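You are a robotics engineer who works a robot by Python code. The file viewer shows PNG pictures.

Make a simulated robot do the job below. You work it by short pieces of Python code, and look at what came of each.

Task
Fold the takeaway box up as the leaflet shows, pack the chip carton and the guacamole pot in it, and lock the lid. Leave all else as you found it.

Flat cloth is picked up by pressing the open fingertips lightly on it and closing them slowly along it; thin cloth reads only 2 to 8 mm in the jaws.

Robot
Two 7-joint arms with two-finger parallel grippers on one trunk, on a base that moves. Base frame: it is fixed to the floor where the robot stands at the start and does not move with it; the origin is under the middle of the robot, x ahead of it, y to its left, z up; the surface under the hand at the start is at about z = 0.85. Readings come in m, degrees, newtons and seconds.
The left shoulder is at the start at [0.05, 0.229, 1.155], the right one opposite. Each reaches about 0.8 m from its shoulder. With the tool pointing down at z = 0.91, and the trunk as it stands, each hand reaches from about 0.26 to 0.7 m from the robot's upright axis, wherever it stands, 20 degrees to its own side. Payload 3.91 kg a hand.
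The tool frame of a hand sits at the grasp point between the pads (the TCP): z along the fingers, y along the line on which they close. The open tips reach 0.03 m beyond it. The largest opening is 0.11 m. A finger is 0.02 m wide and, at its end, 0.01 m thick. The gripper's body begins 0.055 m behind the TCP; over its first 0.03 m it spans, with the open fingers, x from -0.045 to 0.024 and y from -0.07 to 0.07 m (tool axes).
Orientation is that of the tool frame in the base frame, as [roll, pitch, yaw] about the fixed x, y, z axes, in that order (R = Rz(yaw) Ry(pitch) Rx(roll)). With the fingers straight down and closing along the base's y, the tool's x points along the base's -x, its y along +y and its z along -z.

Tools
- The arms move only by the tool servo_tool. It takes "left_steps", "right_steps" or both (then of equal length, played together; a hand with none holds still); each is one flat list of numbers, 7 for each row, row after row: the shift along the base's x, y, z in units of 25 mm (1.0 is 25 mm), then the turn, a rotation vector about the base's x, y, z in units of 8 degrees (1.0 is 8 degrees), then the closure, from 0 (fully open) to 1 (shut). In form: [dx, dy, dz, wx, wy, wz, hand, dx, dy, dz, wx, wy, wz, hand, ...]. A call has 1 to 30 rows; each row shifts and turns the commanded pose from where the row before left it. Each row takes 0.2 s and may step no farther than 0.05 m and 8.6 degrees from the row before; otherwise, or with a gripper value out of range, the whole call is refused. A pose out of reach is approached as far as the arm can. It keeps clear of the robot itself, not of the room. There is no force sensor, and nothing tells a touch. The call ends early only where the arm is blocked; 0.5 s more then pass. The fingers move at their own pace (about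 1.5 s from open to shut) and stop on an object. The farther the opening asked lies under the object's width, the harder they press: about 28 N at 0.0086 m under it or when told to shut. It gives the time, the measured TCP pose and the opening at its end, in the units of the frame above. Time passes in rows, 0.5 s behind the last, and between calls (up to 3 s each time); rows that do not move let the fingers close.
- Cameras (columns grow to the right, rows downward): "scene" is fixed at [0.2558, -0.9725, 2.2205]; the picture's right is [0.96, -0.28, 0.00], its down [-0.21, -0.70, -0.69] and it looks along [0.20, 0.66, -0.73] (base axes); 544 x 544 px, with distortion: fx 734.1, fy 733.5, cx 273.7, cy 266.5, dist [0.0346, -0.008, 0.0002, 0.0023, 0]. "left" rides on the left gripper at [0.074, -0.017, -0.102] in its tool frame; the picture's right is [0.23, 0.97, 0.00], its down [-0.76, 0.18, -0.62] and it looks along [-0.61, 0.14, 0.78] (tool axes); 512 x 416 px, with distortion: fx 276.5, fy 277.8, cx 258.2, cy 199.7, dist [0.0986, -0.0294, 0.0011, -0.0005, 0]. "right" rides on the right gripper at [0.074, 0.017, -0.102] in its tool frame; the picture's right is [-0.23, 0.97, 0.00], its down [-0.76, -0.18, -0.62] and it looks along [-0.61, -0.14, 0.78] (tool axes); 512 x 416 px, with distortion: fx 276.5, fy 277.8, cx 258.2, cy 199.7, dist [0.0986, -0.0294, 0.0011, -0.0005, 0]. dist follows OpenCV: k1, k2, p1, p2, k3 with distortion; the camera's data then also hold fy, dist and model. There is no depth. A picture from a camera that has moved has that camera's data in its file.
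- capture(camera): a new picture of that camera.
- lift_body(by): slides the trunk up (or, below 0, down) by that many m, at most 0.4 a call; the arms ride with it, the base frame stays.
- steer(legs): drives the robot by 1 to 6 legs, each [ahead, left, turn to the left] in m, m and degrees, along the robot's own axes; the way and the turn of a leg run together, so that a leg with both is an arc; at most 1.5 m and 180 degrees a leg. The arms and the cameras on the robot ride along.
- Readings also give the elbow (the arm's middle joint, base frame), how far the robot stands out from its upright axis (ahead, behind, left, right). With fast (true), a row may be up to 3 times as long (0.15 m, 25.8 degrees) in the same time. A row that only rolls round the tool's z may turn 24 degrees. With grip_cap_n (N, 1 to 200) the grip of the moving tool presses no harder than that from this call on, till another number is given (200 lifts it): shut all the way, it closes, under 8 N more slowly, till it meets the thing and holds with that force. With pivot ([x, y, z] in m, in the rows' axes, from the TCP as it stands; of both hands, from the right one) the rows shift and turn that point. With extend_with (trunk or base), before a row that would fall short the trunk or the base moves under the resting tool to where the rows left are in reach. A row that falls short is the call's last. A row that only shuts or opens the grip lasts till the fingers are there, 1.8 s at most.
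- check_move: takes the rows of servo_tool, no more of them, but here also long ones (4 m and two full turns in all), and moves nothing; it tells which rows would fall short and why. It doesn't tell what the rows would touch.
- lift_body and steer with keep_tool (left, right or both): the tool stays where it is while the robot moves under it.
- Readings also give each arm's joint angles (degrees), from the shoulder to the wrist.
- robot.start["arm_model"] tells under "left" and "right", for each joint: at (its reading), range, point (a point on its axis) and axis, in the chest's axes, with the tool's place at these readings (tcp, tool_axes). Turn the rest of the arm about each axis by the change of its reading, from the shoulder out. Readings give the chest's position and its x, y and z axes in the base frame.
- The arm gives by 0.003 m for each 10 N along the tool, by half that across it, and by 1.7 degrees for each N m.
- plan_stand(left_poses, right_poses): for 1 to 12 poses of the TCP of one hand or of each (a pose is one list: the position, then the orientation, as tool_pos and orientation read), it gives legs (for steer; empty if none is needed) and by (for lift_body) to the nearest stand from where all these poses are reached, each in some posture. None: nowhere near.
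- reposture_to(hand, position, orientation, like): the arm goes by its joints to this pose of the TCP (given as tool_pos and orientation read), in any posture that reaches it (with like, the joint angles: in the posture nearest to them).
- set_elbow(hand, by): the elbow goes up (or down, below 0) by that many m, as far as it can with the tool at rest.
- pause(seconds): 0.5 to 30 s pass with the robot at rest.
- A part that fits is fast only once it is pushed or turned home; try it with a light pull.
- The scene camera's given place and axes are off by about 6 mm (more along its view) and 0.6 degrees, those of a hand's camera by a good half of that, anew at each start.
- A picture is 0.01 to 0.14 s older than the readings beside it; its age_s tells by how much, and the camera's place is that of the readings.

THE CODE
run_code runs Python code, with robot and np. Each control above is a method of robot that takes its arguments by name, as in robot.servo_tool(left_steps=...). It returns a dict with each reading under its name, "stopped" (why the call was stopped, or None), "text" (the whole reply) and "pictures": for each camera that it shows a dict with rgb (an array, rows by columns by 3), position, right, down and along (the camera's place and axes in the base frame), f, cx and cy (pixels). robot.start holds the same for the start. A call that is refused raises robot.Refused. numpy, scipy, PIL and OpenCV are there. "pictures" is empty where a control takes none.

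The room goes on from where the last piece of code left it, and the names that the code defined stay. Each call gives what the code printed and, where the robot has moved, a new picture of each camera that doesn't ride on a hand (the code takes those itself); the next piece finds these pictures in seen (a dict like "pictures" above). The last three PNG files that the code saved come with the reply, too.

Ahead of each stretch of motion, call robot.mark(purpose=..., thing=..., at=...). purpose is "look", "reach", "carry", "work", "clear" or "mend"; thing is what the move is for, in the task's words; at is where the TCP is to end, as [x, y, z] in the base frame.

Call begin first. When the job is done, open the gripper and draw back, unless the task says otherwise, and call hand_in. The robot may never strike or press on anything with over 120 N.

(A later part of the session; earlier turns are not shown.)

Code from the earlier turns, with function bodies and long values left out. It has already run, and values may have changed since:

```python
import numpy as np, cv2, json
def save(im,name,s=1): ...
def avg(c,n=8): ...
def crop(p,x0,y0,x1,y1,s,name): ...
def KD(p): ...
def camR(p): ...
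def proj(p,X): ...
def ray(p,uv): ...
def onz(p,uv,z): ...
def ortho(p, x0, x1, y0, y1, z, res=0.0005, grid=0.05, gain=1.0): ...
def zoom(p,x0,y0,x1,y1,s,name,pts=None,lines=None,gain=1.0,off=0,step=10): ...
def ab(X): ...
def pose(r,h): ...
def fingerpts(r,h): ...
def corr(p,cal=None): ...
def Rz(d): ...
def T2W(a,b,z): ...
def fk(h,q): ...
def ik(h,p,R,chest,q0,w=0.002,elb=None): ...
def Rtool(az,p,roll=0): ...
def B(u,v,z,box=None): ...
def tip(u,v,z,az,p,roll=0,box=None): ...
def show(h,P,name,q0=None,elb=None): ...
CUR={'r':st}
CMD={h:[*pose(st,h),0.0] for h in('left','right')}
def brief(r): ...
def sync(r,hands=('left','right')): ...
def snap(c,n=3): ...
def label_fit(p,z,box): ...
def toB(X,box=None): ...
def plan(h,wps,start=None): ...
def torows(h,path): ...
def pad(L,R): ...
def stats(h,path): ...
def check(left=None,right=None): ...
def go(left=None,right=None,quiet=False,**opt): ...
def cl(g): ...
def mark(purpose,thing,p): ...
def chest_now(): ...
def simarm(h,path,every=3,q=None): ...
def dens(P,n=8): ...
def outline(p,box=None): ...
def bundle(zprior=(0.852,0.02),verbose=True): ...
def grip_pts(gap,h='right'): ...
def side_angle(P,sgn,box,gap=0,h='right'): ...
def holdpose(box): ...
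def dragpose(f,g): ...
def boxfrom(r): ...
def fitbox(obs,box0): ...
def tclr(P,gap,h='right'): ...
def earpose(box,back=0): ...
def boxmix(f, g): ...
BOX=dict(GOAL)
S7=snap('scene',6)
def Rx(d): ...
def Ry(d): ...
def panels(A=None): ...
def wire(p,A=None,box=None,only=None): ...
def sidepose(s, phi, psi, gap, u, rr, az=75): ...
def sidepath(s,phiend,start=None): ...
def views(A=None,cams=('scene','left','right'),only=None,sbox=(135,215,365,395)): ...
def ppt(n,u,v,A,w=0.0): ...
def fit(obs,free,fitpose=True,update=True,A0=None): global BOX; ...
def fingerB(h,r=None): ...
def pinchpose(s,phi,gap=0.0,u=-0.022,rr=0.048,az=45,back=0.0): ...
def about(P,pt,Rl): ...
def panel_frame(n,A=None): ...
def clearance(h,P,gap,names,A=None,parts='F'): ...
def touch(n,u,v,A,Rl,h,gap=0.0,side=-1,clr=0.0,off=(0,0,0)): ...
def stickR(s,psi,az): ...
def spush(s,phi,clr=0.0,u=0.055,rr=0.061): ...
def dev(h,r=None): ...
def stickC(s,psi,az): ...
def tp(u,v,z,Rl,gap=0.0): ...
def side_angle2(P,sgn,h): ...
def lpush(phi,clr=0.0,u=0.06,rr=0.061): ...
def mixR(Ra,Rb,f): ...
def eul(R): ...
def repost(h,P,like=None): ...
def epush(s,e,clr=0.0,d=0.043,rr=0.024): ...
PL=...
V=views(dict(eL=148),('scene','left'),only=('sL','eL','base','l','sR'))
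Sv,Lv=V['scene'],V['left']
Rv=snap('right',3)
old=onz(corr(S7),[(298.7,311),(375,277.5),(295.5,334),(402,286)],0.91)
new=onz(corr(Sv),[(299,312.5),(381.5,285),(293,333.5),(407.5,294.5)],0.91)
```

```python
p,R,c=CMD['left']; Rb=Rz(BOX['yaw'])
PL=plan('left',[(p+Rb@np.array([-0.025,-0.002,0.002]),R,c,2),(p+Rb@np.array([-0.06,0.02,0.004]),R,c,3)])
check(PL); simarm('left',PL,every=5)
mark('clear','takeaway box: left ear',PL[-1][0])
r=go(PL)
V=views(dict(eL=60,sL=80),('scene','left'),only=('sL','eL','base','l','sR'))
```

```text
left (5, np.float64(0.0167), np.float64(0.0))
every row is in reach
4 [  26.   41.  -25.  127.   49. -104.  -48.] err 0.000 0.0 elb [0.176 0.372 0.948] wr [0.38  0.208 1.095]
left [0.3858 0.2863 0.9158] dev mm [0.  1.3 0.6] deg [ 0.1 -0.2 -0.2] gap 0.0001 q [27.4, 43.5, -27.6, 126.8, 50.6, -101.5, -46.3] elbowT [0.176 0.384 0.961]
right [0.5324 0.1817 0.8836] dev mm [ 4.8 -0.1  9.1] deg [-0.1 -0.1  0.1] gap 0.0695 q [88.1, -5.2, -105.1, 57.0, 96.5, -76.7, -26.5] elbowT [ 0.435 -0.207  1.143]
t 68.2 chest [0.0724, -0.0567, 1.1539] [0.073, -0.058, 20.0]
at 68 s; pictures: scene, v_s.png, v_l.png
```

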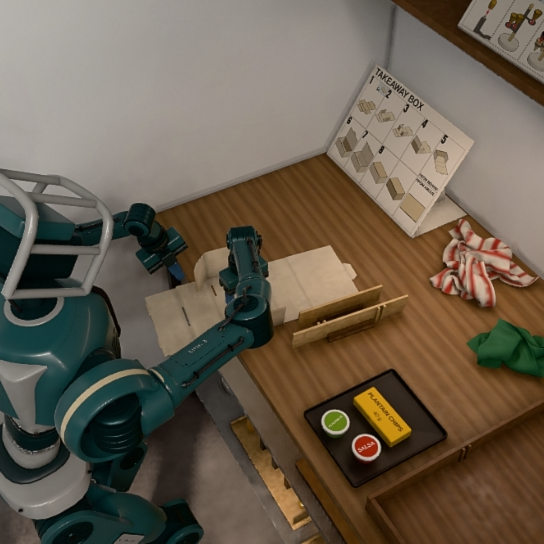

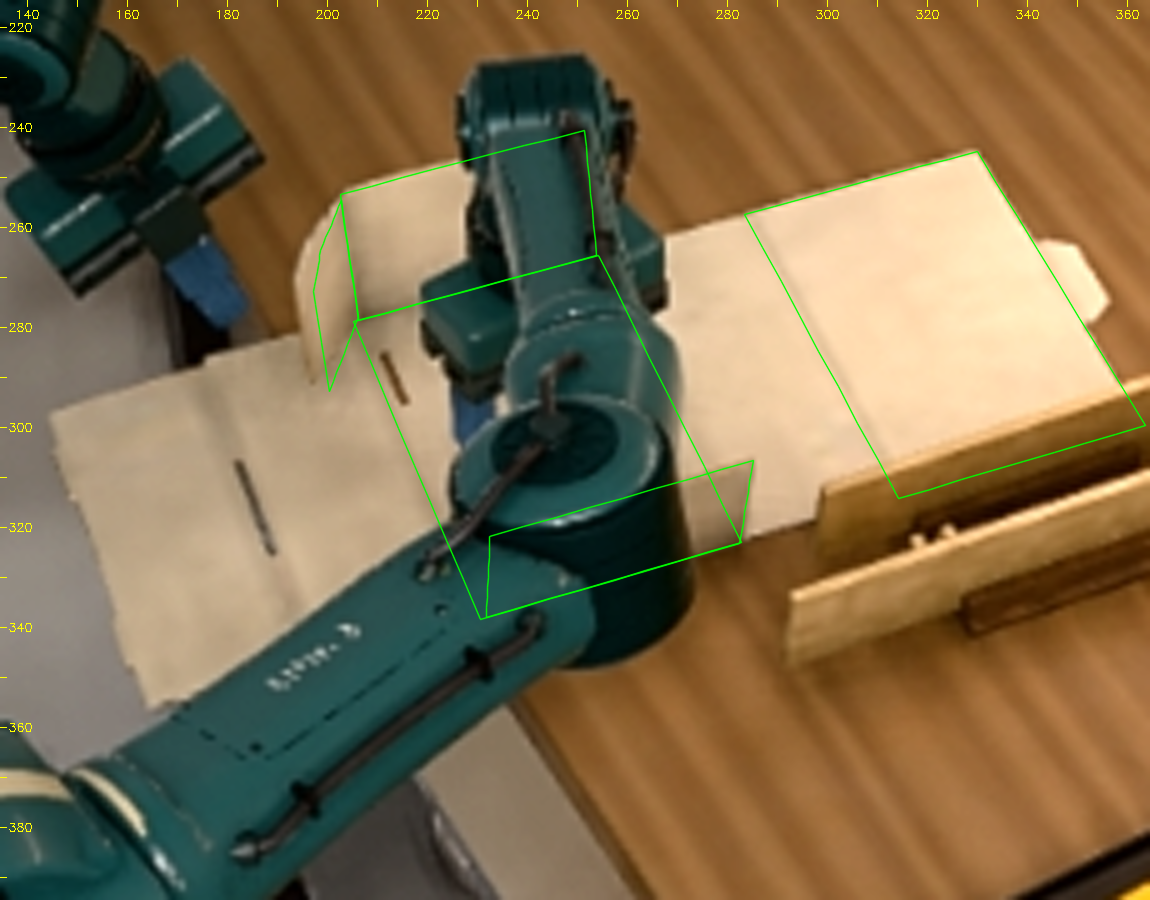

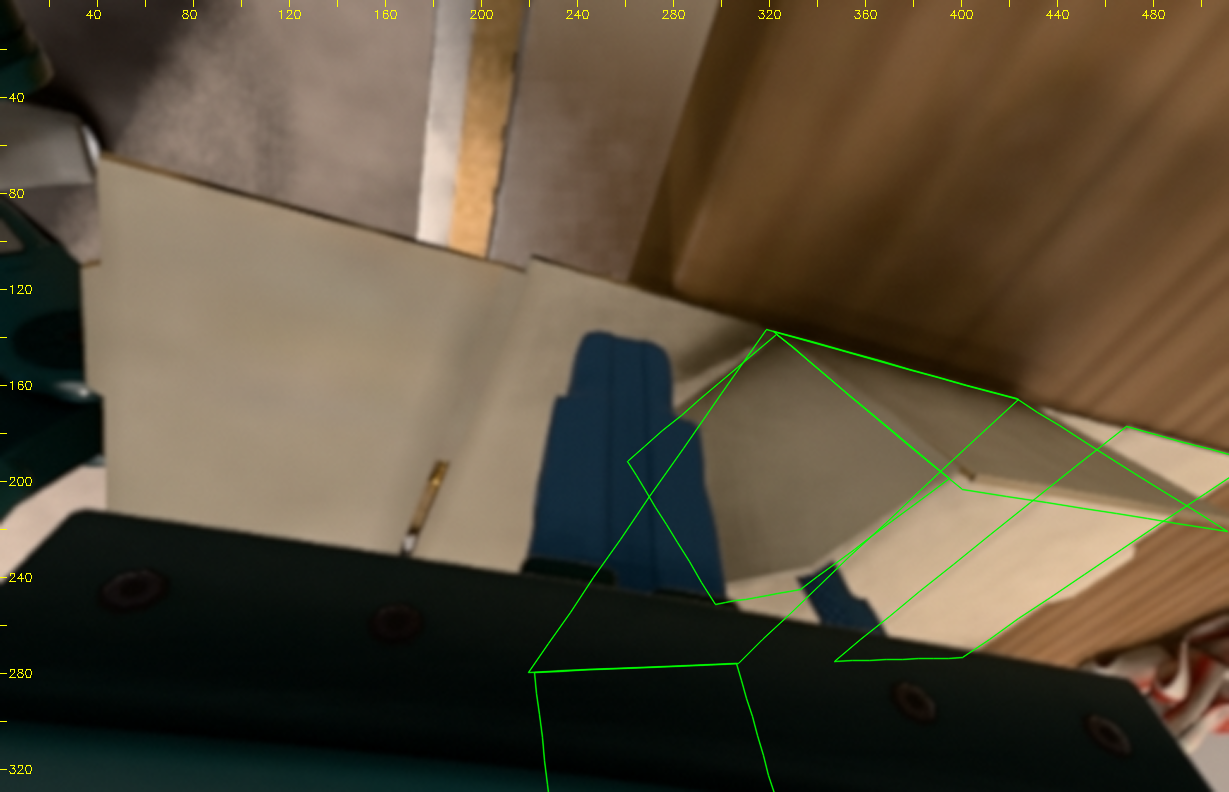

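```python
Sv,Lv=V['scene'],V['left']
fit([(Sv,'l',.345,.103,0,(330,244.5)),(Sv,'p',-.0815,0,.001,(185.8,316)),(Sv,'base',.0073,.0562,.001,(213.5,290.2)),(Sv,'sR',.131,-.181,0,(285.5,306.5)),(Lv,'sL',.003,.181,0,(403,198)),(Lv,'f',-.078,.103,0,(221,107)),(Lv,'i',-.161,.097,0,(42,64)),(Sv,'eL',-.057,.104,0,(197.3,291.3)),(Sv,'eL',-.057,.166,0,(193.5,272))],['sL','eL','sR'],A0=dict(sL=78,eL=53,f=0,p1=0))
HOLD_U,HOLD_V=0.167,0.035
Rh=Rtool(-90,90)
def lhold(z,tilt=0): return tp(HOLD_U,HOLD_V,z,Ry(-tilt)@Rh,0.11)
print('front finger lower?',toB(np.array([lhold(0,2)[0]+lhold(0,2)[1]@[0,s*.06,.03] for s in(-1,1)])).round(4))
p,R,c=CMD['left']; Rb=Rz(BOX['yaw'])
Rm=mixR(R,lhold(0)[1],0.5)
PL=plan('left',[(B(-0.05,0.085,0.10)-0.03*R[:,2],mixR(R,lhold(0)[1],0.15),1.0,5),(B(0.04,0.065,0.125)-0.03*Rm[:,2],Rm,0.6,5),(*tp(0.15,0.04,0.06,Rh,0.11),5),(*lhold(0.008),3),(*lhold(-0.011,2.5),3)])
pm,Rm_=pose(CUR['r'],'right'); p,R,c=CMD['right']
e0=epush(-1,-5,0.012); Ra=mixR(R,e0[1],0.45)
PR=plan('right',[(pm+[0,0,0.004],R,c,2),(B(0.045,-0.05,0.10)-0.03*R[:,2],mixR(R,e0[1],0.1),cl(0.03),4),(B(-0.01,-0.14,0.105)-0.03*Ra[:,2],Ra,1.0,4),(B(-0.035,-0.16,0.06)-0.03*e0[1][:,2],mixR(R,e0[1],0.85),1.0,3),(*e0,3)])
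PL,PR=pad(PL,PR)
from scipy.spatial import cKDTree
def handdist(Pl,Pr):
    A=np.concatenate(grip_pts(0.11*(1-Pl[2]),'left')); Bq=np.concatenate(grip_pts(0.11*(1-Pr[2]),'right'))
    return cKDTree(Pl[0]+A@Pl[1].T).query(Pr[0]+Bq@Pr[1].T)[0].min()
def mind(h,P,names,A=None):
    g=0.11*(1-P[2]); return round(min(min(v[0] for v in clearance(h,P,g,names,A,pt).values()) for pt in 'FB'),3)
for a,b in zip(PL,PR): print(mind('left',a,['sL','eL']),mind('right',b,['sR','eR']),round(handdist(a,b),3))
check(PL,PR); simarm('left',PL); simarm('right',PR,every=4)
```

```text
resid [ 0.6  0.1  0.3  0.3  0.7  0.2  0.6 -0.3  1.3  1.2  0.9  0.4 -1.7 -0.1 -0.2  0.4  0.2 -0.7]
box T [0.499  0.0787 0.8525] yaw -9.12 {'sL': 78.0, 'eL': 49.8, 'sR': 79.2}
front finger lower? [[ 0.107   0.035  -0.0021]
 [ 0.227   0.035   0.0021]]
0.029 0.043 0.057
0.024 0.051 0.054
0.019 0.069 0.052
0.024 0.07 0.055
0.03 0.066 0.061
0.032 0.058 0.068
0.034 0.042 0.08
0.036 0.025 0.1
0.044 0.028 0.121
0.054 0.036 0.138
0.062 0.034 0.153
0.063 0.03 0.172
0.063 0.033 0.187
0.064 0.029 0.191
0.064 0.02 0.189
0.062 0.013 0.187
0.06 0.013 0.189
0.055 0.013 0.186
0.046 0.013 0.182
0.038 0.013 0.178
0.034 0.013 0.176
left (21, np.float64(0.0317), np.float64(2.94))
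right (21, np.float64(0.0339), np.float64(7.72))
every row is in reach
2 [  36.   40.  -28.  126.   55. -110.  -44.] err 0.000 0.0 elb [0.212 0.372 0.968] wr [0.39  0.198 1.136]
5 [  47.   37.  -33.  121.   60. -115.  -43.] err 0.000 0.0 elb [0.253 0.362 0.992] wr [0.415 0.184 1.172]
8 [  59.   29.  -41.  103.   61. -115.  -47.] err 0.000 0.0 elb [0.306 0.331 1.026] wr [0.488 0.158 1.192]
11 [  68.   18.  -48.   78.   58. -112.  -59.] err 0.000 0.0 elb [0.35  0.277 1.055] wr [0.577 0.125 1.181]
14 [  74.    4.  -54.   45.   54. -102.  -74.] err 0.000 0.0 elb [0.379 0.206 1.083] wr [0.653 0.094 1.133]
17 [ 74.  -2. -56.  30.  52. -92. -80.] err 0.000 0.0 elb [0.381 0.172 1.08 ] wr [0.669 0.087 1.081]
20 [ 71.   1. -56.  36.  51. -90. -77.] err 0.000 0.0 elb [0.375 0.185 1.062] wr [0.66  0.088 1.061]
3 [  94.   -0. -102.   66.   99.  -80.  -22.] err 0.000 0.0 elb [ 0.44  -0.234  1.174] wr [0.549 0.042 1.129]
7 [ 101.   20. -100.  101.   93.  -73.   -3.] err 0.000 0.0 elb [ 0.436 -0.346  1.209] wr [ 0.478 -0.051  1.171]
11 [  93.   42. -103.  137.   53.  -64.   33.] err 0.000 0.0 elb [ 0.401 -0.453  1.163] wr [ 0.358 -0.16   1.113]
15 [  75.   38. -107.  135.   18.  -66.   50.] err 0.000 0.0 elb [ 0.401 -0.438  1.083] wr [ 0.326 -0.153  1.026]
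19 [  75.   38. -107.  135.   18.  -66.   50.] err 0.000 0.0 elb [ 0.401 -0.438  1.083] wr [ 0.326 -0.153  1.026]
20 [  75.   38. -107.  135.   18.  -66.   50.] err 0.000 0.0 elb [ 0.401 -0.438  1.083] wr [ 0.326 -0.153  1.026]
at 68 s; pictures: scene
```

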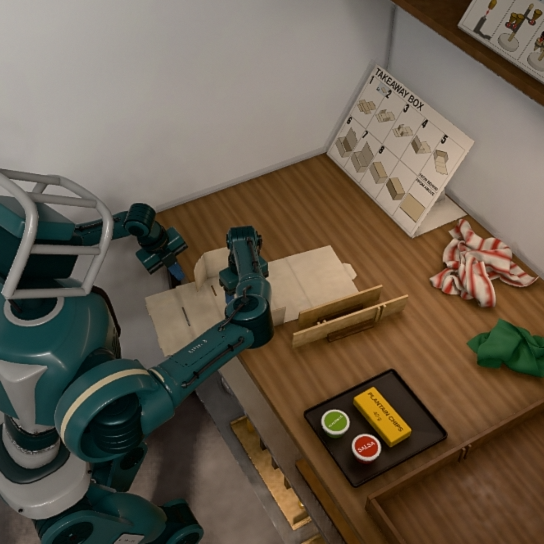

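```python
mark('reach','takeaway box: right ear',e0[0])
r=go(PL,PR)
V=views(None,('scene','left','right'))
```

```text
left [0.6308 0.2357 0.8828] dev mm [-0.4  0.1 11.3] deg [ 0.   1.2 -0.2] gap 0.1089 q [75.7, 1.0, -69.2, 33.1, 64.9, -87.6, -76.6] elbowT [0.382 0.185 1.089]
right [0.4273 0.0351 0.8901] dev mm [-0.6 -0.3 -0.9] deg [-0.3 -0.1 -0.2] gap 0.0 q [78.1, 37.2, -110.8, 134.9, 17.6, -65.3, 52.8] elbowT [ 0.405 -0.431  1.098]
t 72.7 chest [0.072, -0.0553, 1.158] [0.073, -0.0579, 20.0]
at 73 s; pictures: scene, v_s.png, v_l.png, v_r.png
```

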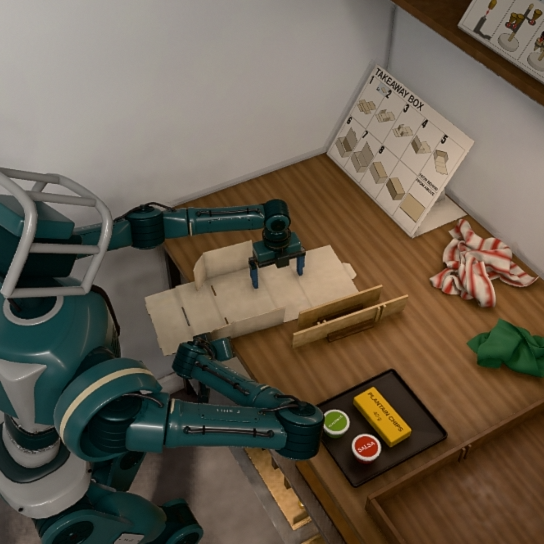

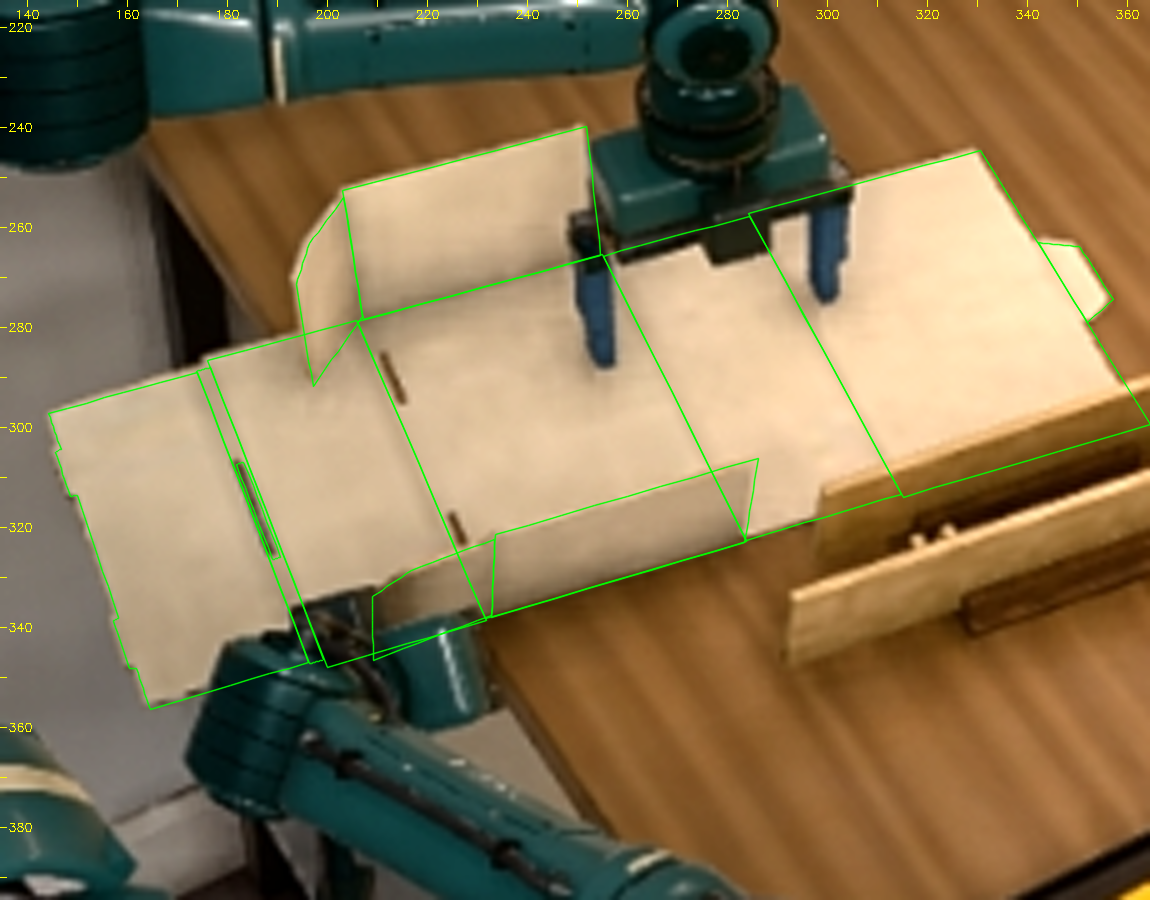

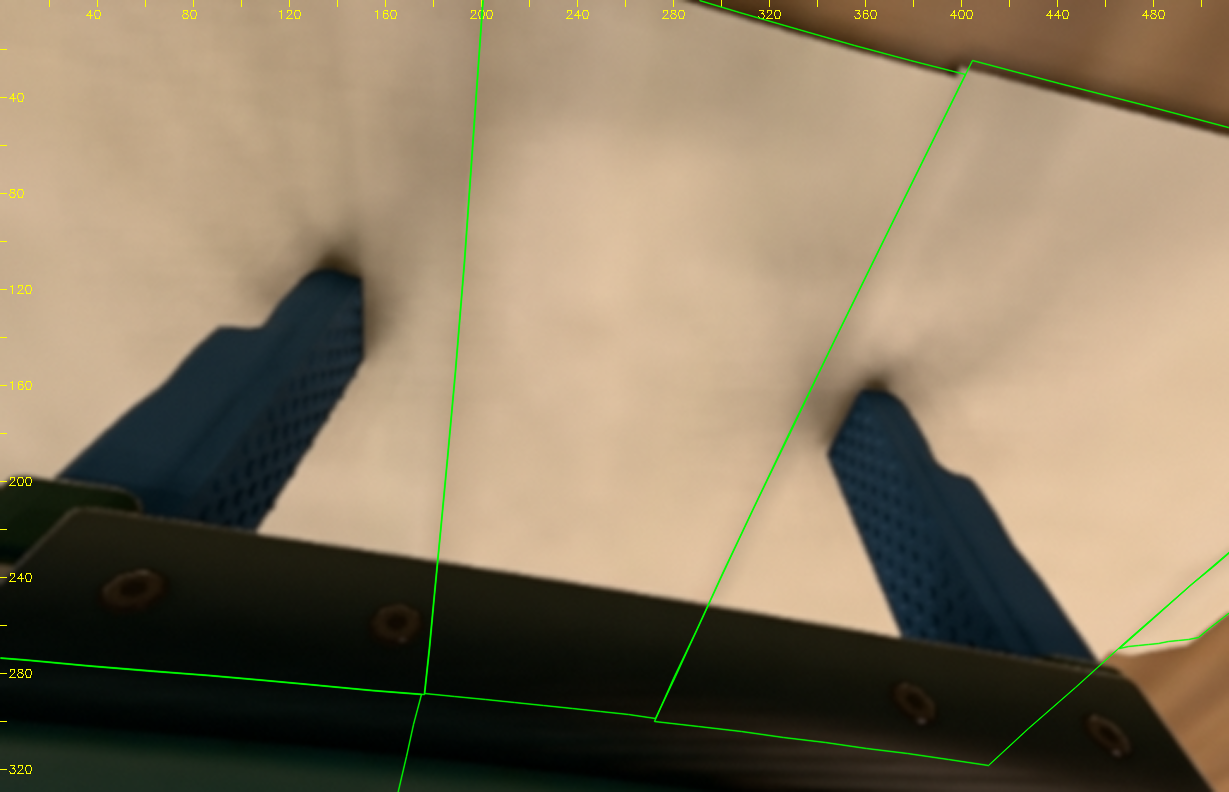

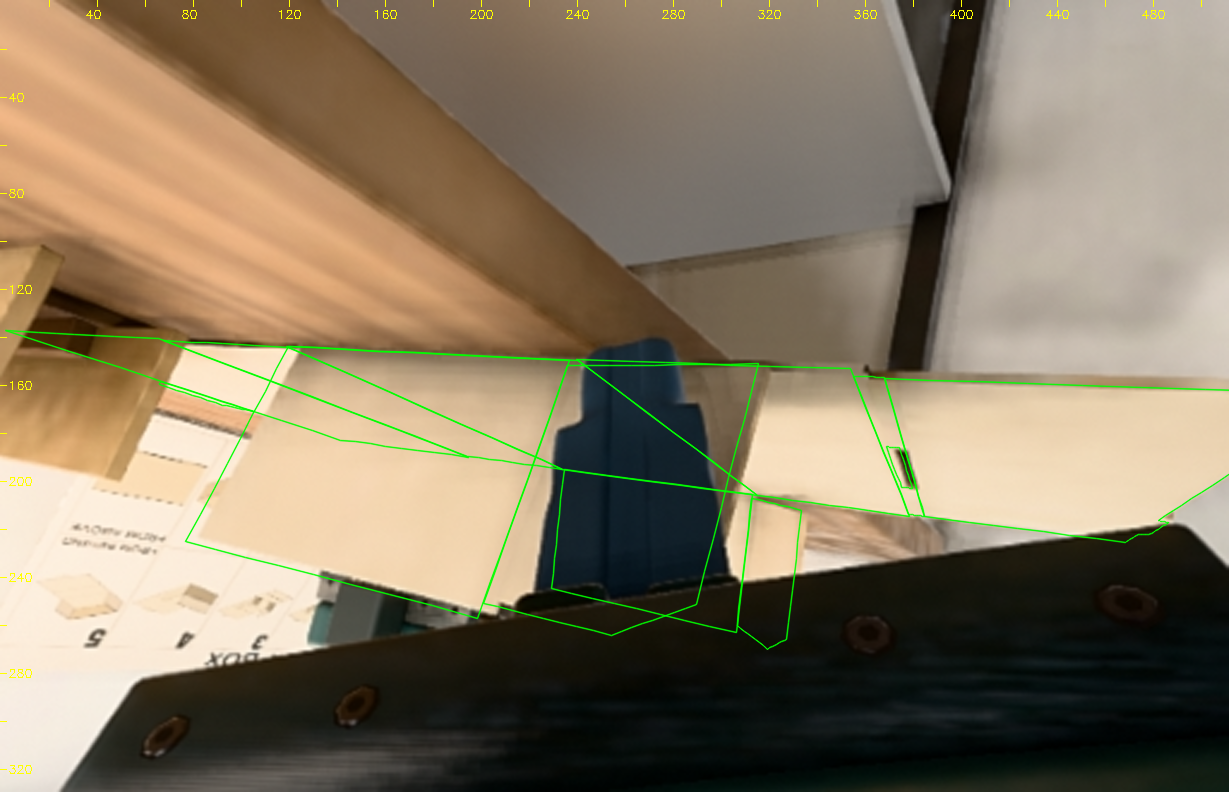

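```python
Sv,Lv,Rv=V['scene'],V['left'],V['right']
fit([(Sv,'l',.345,.103,0,(330,244.5)),(Sv,'p',-.0815,0,.001,(185.8,316)),(Sv,'base',.0073,.0562,.001,(213.4,290.2)),(Sv,'sR',.131,-.181,0,(285.5,306.5)),(Rv,'sR',.131,-.181,0,(81.5,224)),(Rv,'f',-.078,-.103,0,(360,155)),(Rv,'eR',-.057,-.104,0,(320,152)),(Lv,'l',.213,.103,0,(399,28.5))],['eR','sR'])
def rd(e): return np.interp(e,[0,45,90,150],[0.05,0.043,0.034,0.034])
PR=plan('right',[(*epush(-1,20,d=rd(20)),3),(*epush(-1,45,d=rd(45)),2),(*epush(-1,68,d=rd(68)),2),(*epush(-1,90,d=rd(90)),3)])
t=check(right=PR+[epush(-1,a,d=rd(a)) for a in range(98,150,8)])
mark('work','takeaway box: right ear',PR[-1][0])
r=go(right=PR); print(dev('right'),dev('left'))
V=views(dict(eR=90),('scene','right'),only=('sR','eR','base','l'))
```

```text
resid [ 0.5  0.8 -0.6  0.3  0.1  0.3 -0.7 -0.3 -0.7  1.1 -0.2 -0.5  0.3 -0.1  0.3 -0.3]
box T [0.497  0.0793 0.8525] yaw -9.55 {'eR': -5.0, 'sR': 80.3}
right (17, np.float64(0.015), np.float64(3.74))
every row is in reach
left [0.6305 0.2353 0.883 ] dev mm [-0.7 -0.3 11.5] deg [ 0.1  1.  -0.4] gap 0.1085 q [75.8, 1.6, -69.2, 34.5, 64.8, -88.0, -76.1] elbowT [0.381 0.193 1.084]
right [0.4518 0.1104 0.9073] dev mm [-0.4  0.2 -0.5] deg [-0.3  0.2  0. ] gap 0.0 q [89.4, 12.7, -103.9, 110.9, 57.9, -78.7, 33.6] elbowT [ 0.446 -0.301  1.146]
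t 75.1 chest [0.0729, -0.057, 1.154] [0.0729, -0.058, 20.0]
[-0.4  0.2 -0.5] [-0.8 -0.3 11.5]
at 75 s; pictures: scene, v_s.png, v_r.png
```

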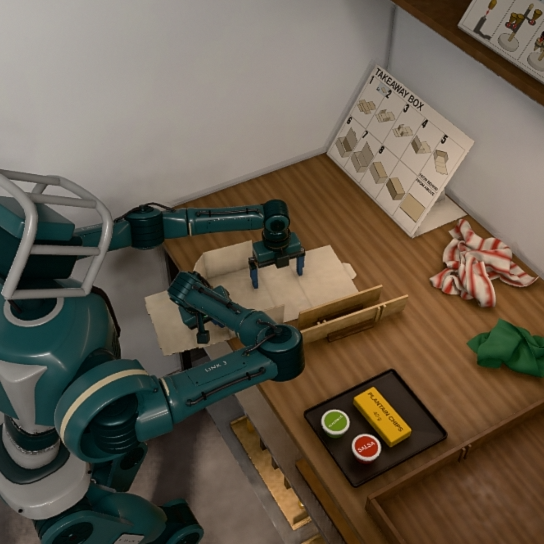

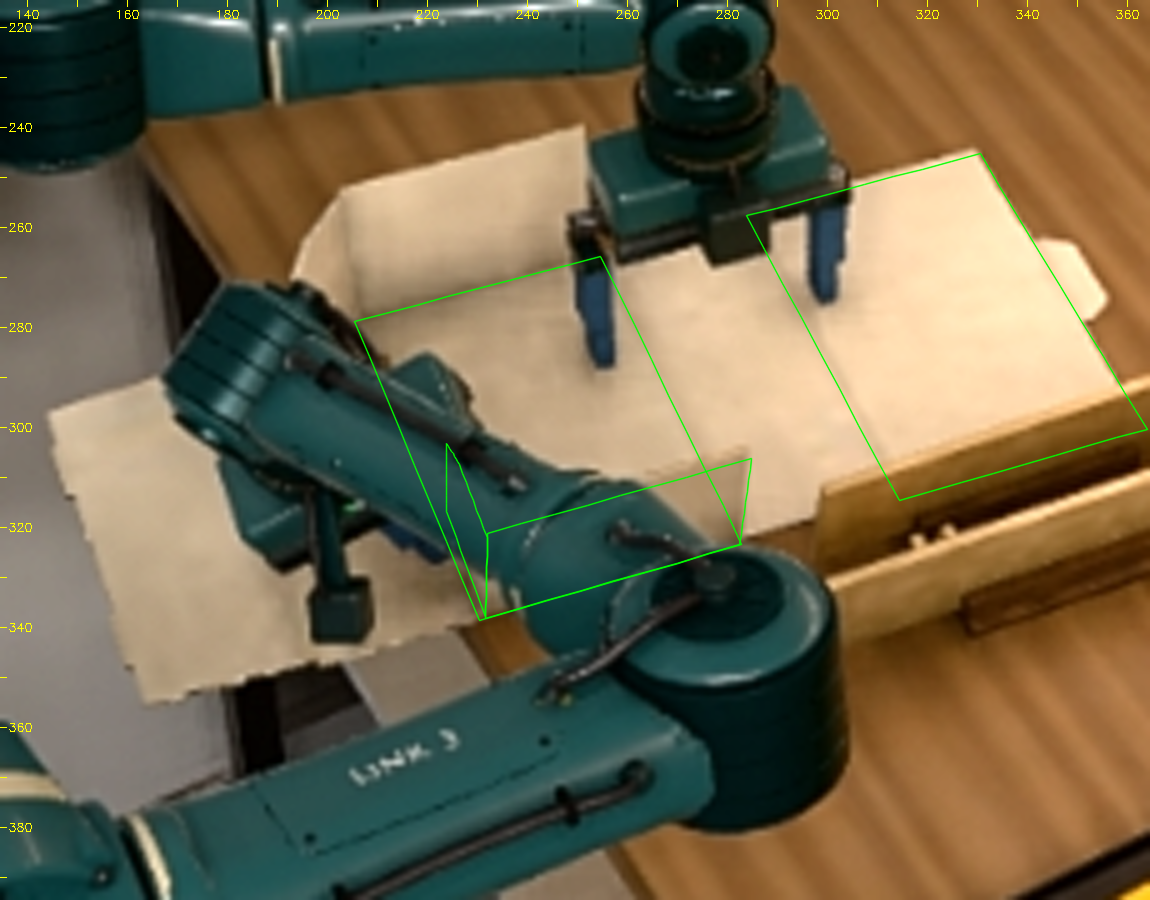

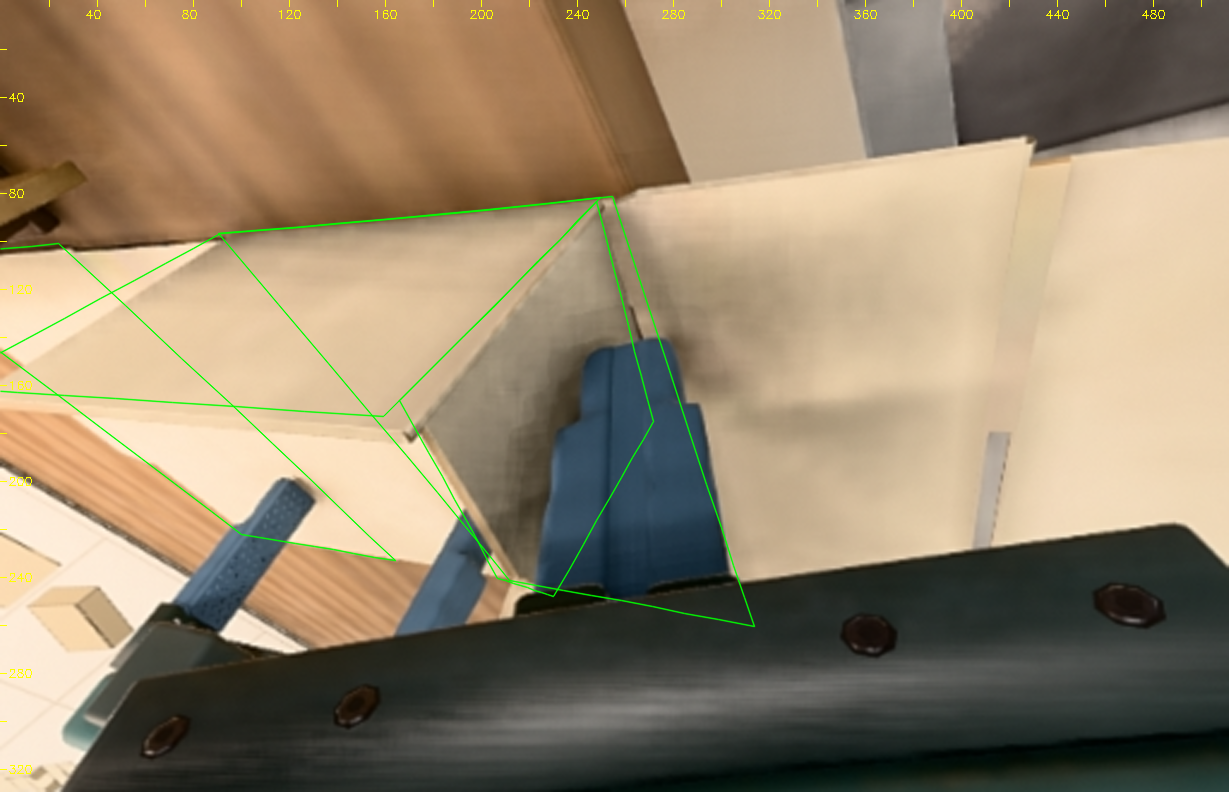

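```python
def patchshift(pa,pb,box):
    x0,y0,x1,y1=box; a=cv2.cvtColor(pa['rgb'][y0:y1,x0:x1],cv2.COLOR_RGB2GRAY).astype(np.float32); b=cv2.cvtColor(pb['rgb'][y0:y1,x0:x1],cv2.COLOR_RGB2GRAY).astype(np.float32)
    M=np.eye(2,3,dtype=np.float32)
    try: _,M=cv2.findTransformECC(a/a.mean(),b/b.mean(),M,cv2.MOTION_TRANSLATION,(3,50,1e-5))
    except Exception as ex: return np.array([9.,9.])
    return M[:,2].round(2)
Sref=V['scene']; LIDBOX=(315,236,362,282)
for a in (97,104,111):
    r=go(right=[epush(-1,a,d=rd(a))],quiet=True); s=snap('scene',3); sh=patchshift(Sref,s,LIDBOX)
    print(a,dev('right'),dev('left'),sh)
    if np.linalg.norm(dev('right'))>2.0 or np.linalg.norm(sh)>0.7: break
V=views(dict(eR=a,sR=85),('right',),only=('sR','eR','base','l'))
```

```text
97 [-0.7 -0.2 -0.4] [-0.8 -0.3 11.5] [0.01 0.01]
104 [-1.7 -0.3  0.6] [-0.8 -0.3 11.5] [0.02 0.  ]
111 [-2.3 -0.9  0.6] [-0.8 -0.3 11.5] [-0.01 -0.01]
at 77 s; pictures: scene, v_r.png
```

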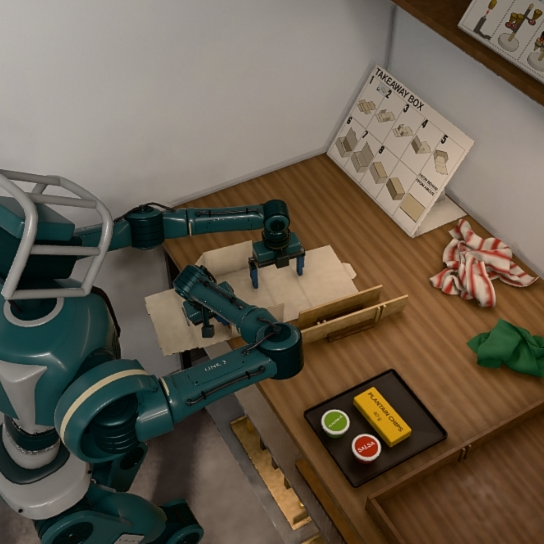

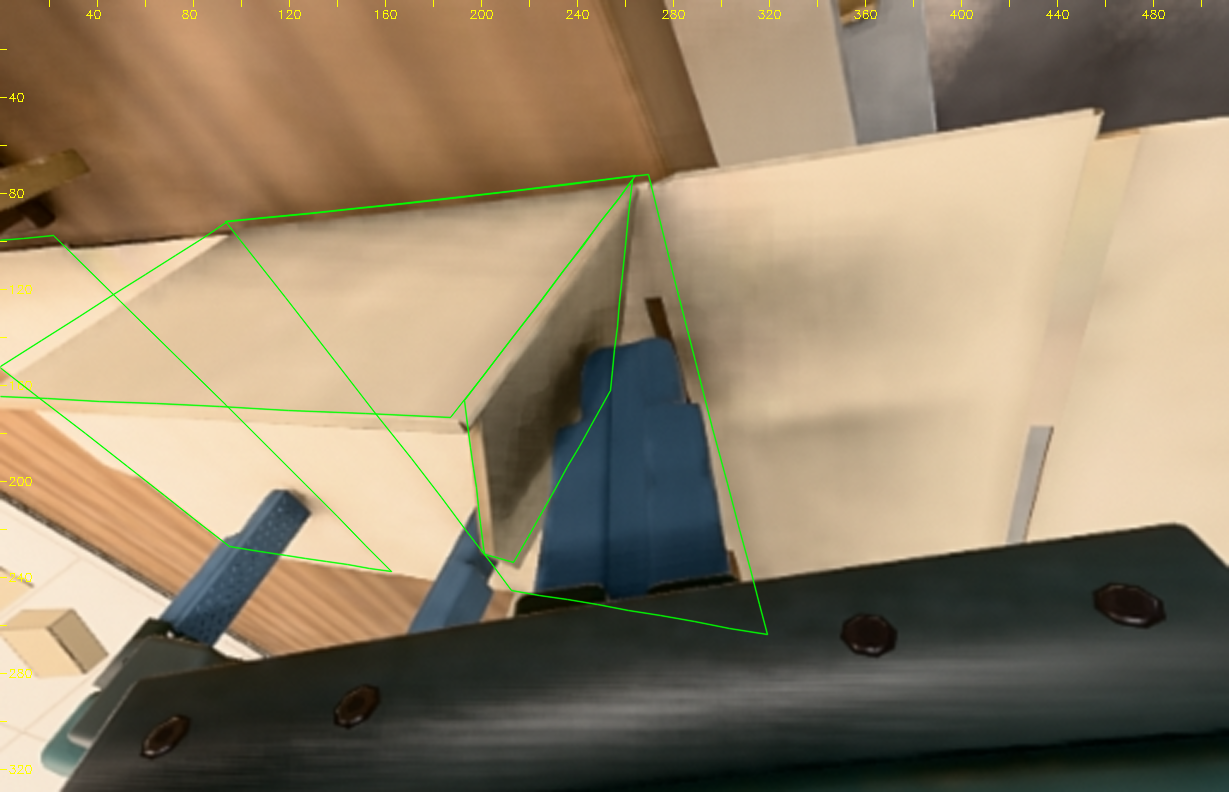

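```python
for a in (118,125,132,139):
    r=go(right=[epush(-1,a,d=0.037)],quiet=True); s=snap('scene',3); sh=patchshift(Sref,s,LIDBOX)
    print(a,dev('right'),dev('left'),sh)
    if np.linalg.norm(dev('right'))>3.6 or np.linalg.norm(sh)>0.5: break
V=views(dict(eR=a,sR=85),('right',),only=('sR','eR','base','l'))
```

```text
118 [-0.8  1.8 -0.1] [-0.8 -0.3 11.5] [-0.02 -0.03]
125 [-0.3 -0.8 -0.2] [-0.9 -0.3 11.5] [-0.01 -0.01]
132 [-1.5 -0.7 -0.5] [-0.9 -0.3 11.5] [-0.02 -0.  ]
139 [-0.5 -0.4  0.2] [-0.9 -0.3 11.5] [-0.02 -0.03]
at 79 s; pictures: scene, v_r.png
```

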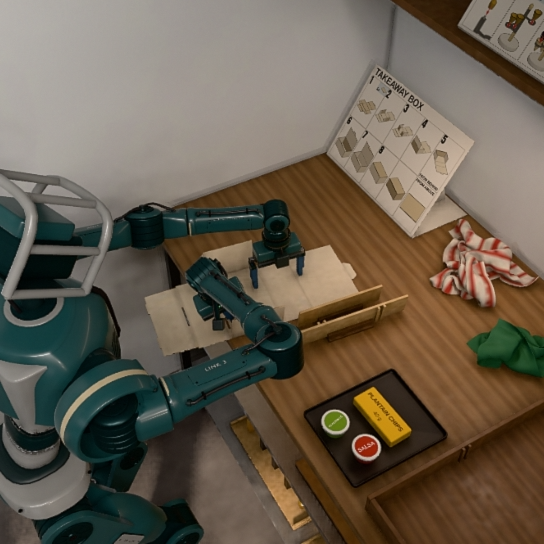

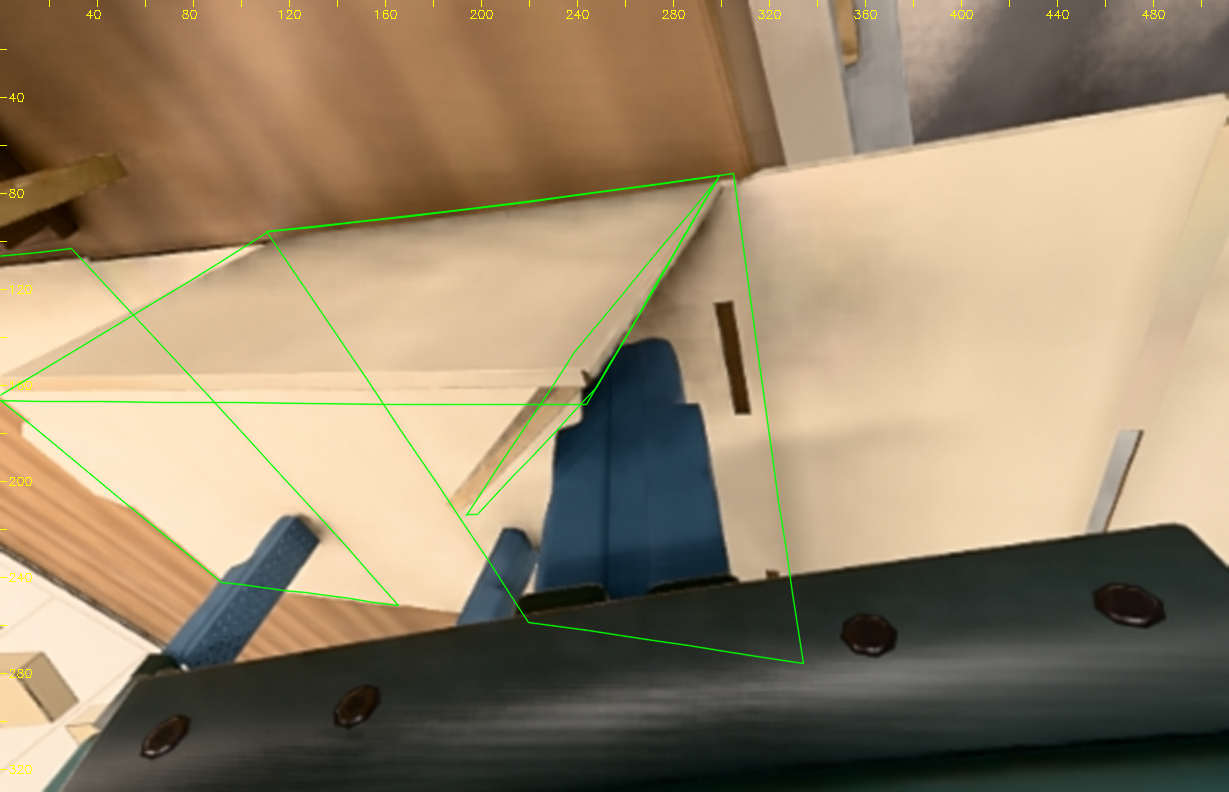

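```python
for a in (146,152):
    r=go(right=[epush(-1,a,d=0.039)],quiet=True); s=snap('scene',3); sh=patchshift(Sref,s,LIDBOX)
    print(a,dev('right'),dev('left'),sh)
    if np.linalg.norm(dev('right'))>3.6 or np.linalg.norm(sh)>0.5: break
Vdeep=snap('right',2); zoom(Vdeep,100,40,400,280,3,'deep.png',lines=wire(Vdeep,dict(eR=155,sR=79),only=('sR','eR')))
PR=plan('right',[(*epush(-1,125,d=0.04),2),(*epush(-1,95,d=0.044),2),(*epush(-1,72,0.008,d=0.052),2)])
mark('clear','takeaway box: right ear',PR[-1][0])
r=go(right=PR)
V=views(dict(eR=82,sR=79),('scene','right'),only=('sR','eR','base','l','eL','sL'))
```

```text
146 [ 0.5  0.2 -0.8] [-0.9 -0.3 11.5] [-0.03 -0.01]
152 [-1.  -0.7 -0.3] [-0.9 -0.3 11.5] [-0.05 -0.03]
left [0.6304 0.2353 0.883 ] dev mm [-0.8 -0.3 11.5] deg [ 0.   1.  -0.4] gap 0.1087 q [76.1, 1.7, -70.9, 34.3, 66.5, -87.3, -76.0] elbowT [0.38  0.19  1.087]
right [0.4261 0.1147 0.9085] dev mm [ 0.4 -0.5  0.2] deg [0.2 0.1 0.2] gap 0.0 q [88.1, 12.2, -104.9, 116.2, 50.5, -78.1, 42.4] elbowT [ 0.448 -0.298  1.14 ]
t 82.3 chest [0.0716, -0.0573, 1.1557] [0.073, -0.0579, 20.0]
at 82 s; pictures: scene, deep.png, v_s.png, v_r.png
```

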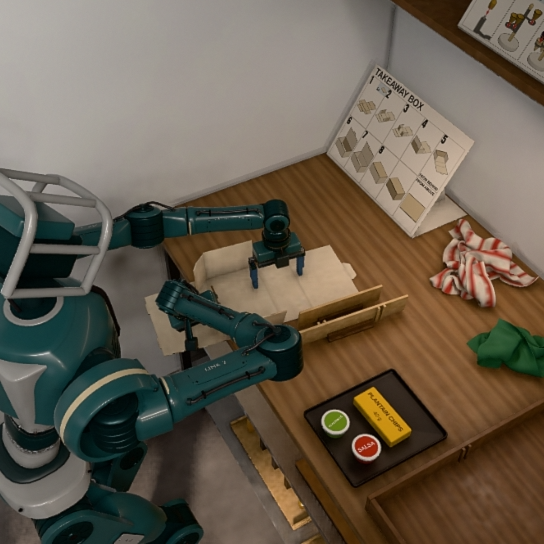

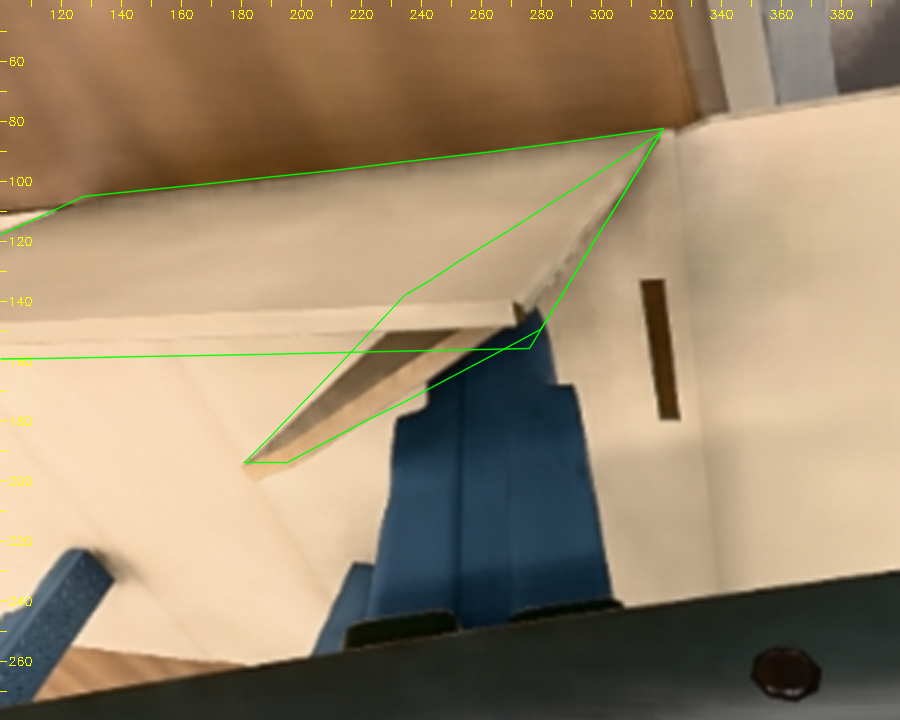

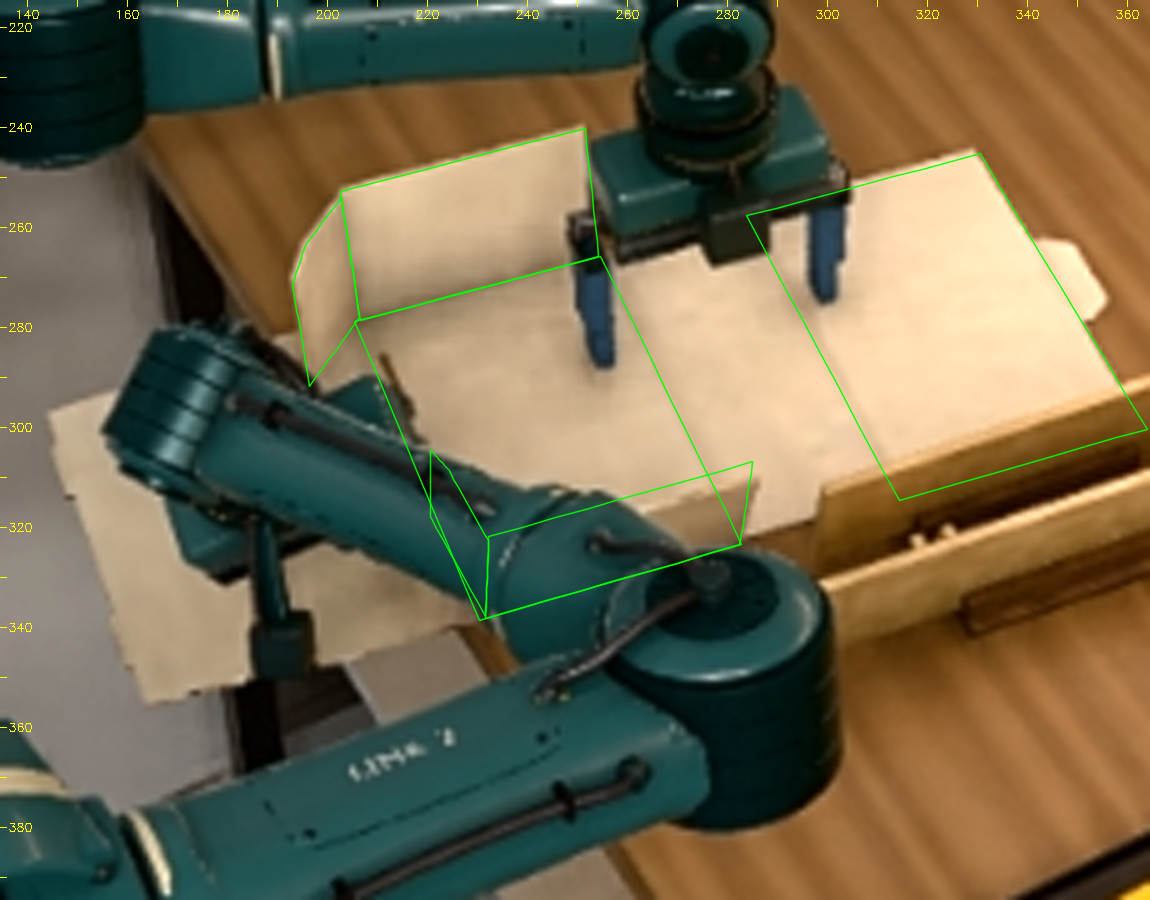

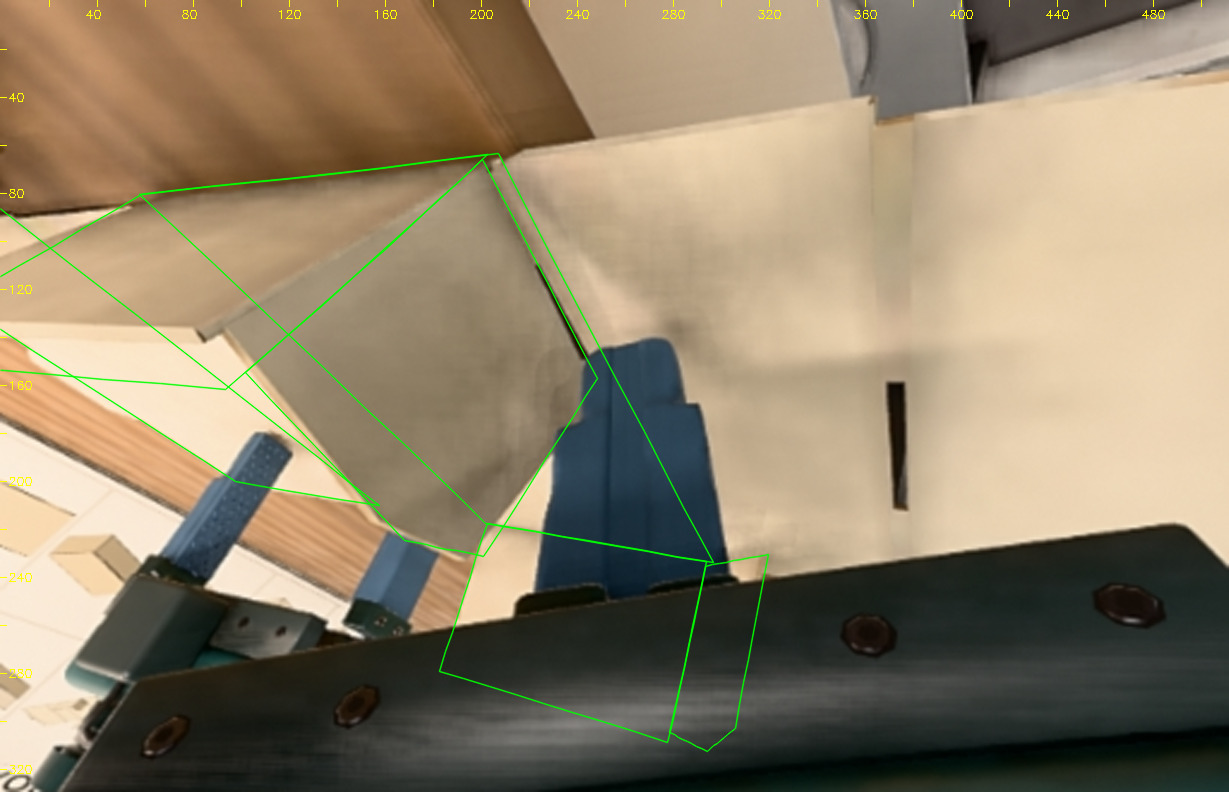

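```python
Sv,Rv=V['scene'],V['right']
obs=[(Rv,'sR',.003,-.181,0,(84.5,139)),(Rv,'eR',-.038,-.177,0,(156.5,216)),(Rv,'eR',-.057,-.166,0,(193,232)),(Sv,'sR',.131,-.181,0,(286.3,310.5)),(Rv,'f',-.078,-.103,0,(363,40.5)),(Rv,'p',-.0815,-.032,.001,(372.5,159)),(Rv,'p',-.0815,.032,.001,(374.5,211.5)),(Rv,'base',.0073,-.0742,.001,(223,110)),(Sv,'l',.345,.103,0,(330,244.5)),(Sv,'base',.0073,.0742,.001,(211.2,285.3)),(Rv,'sR',.131,-.102,0,(55,85))]
fit(obs,['sR','eR','f'],A0=dict(sR=70,eR=80))
zoom(Rv,0,0,512,330,2.4,'a.png',lines=wire(Rv),step=20)
fit([(Vdeep,'sR',.003,-.181,0,(272,143)),(Vdeep,'eR',-.057,-.166,0,(183,196))],['sR','eR'],fitpose=False,update=False,A0=dict(sR=75,eR=155))
```

```text
resid [-3.   1.3 -0.1  2.5  0.1  1.   0.3 -0.4  1.3  0.1  1.   0.   0.4  0.5 -1.7  0.6  1.1  0.5  0.6 -0.6  2.5 -1.4]
box T [0.4986 0.0812 0.8525] yaw -9.85 {'sR': 71.7, 'eR': 78.4, 'f': -1.2}
resid [ 0.2 -0.  -0.6  0.5]
box T [0.4986 0.0812 0.8525] yaw -9.85 {'sR': 74.8, 'eR': 151.0}
at 82 s; pictures: a.png
```

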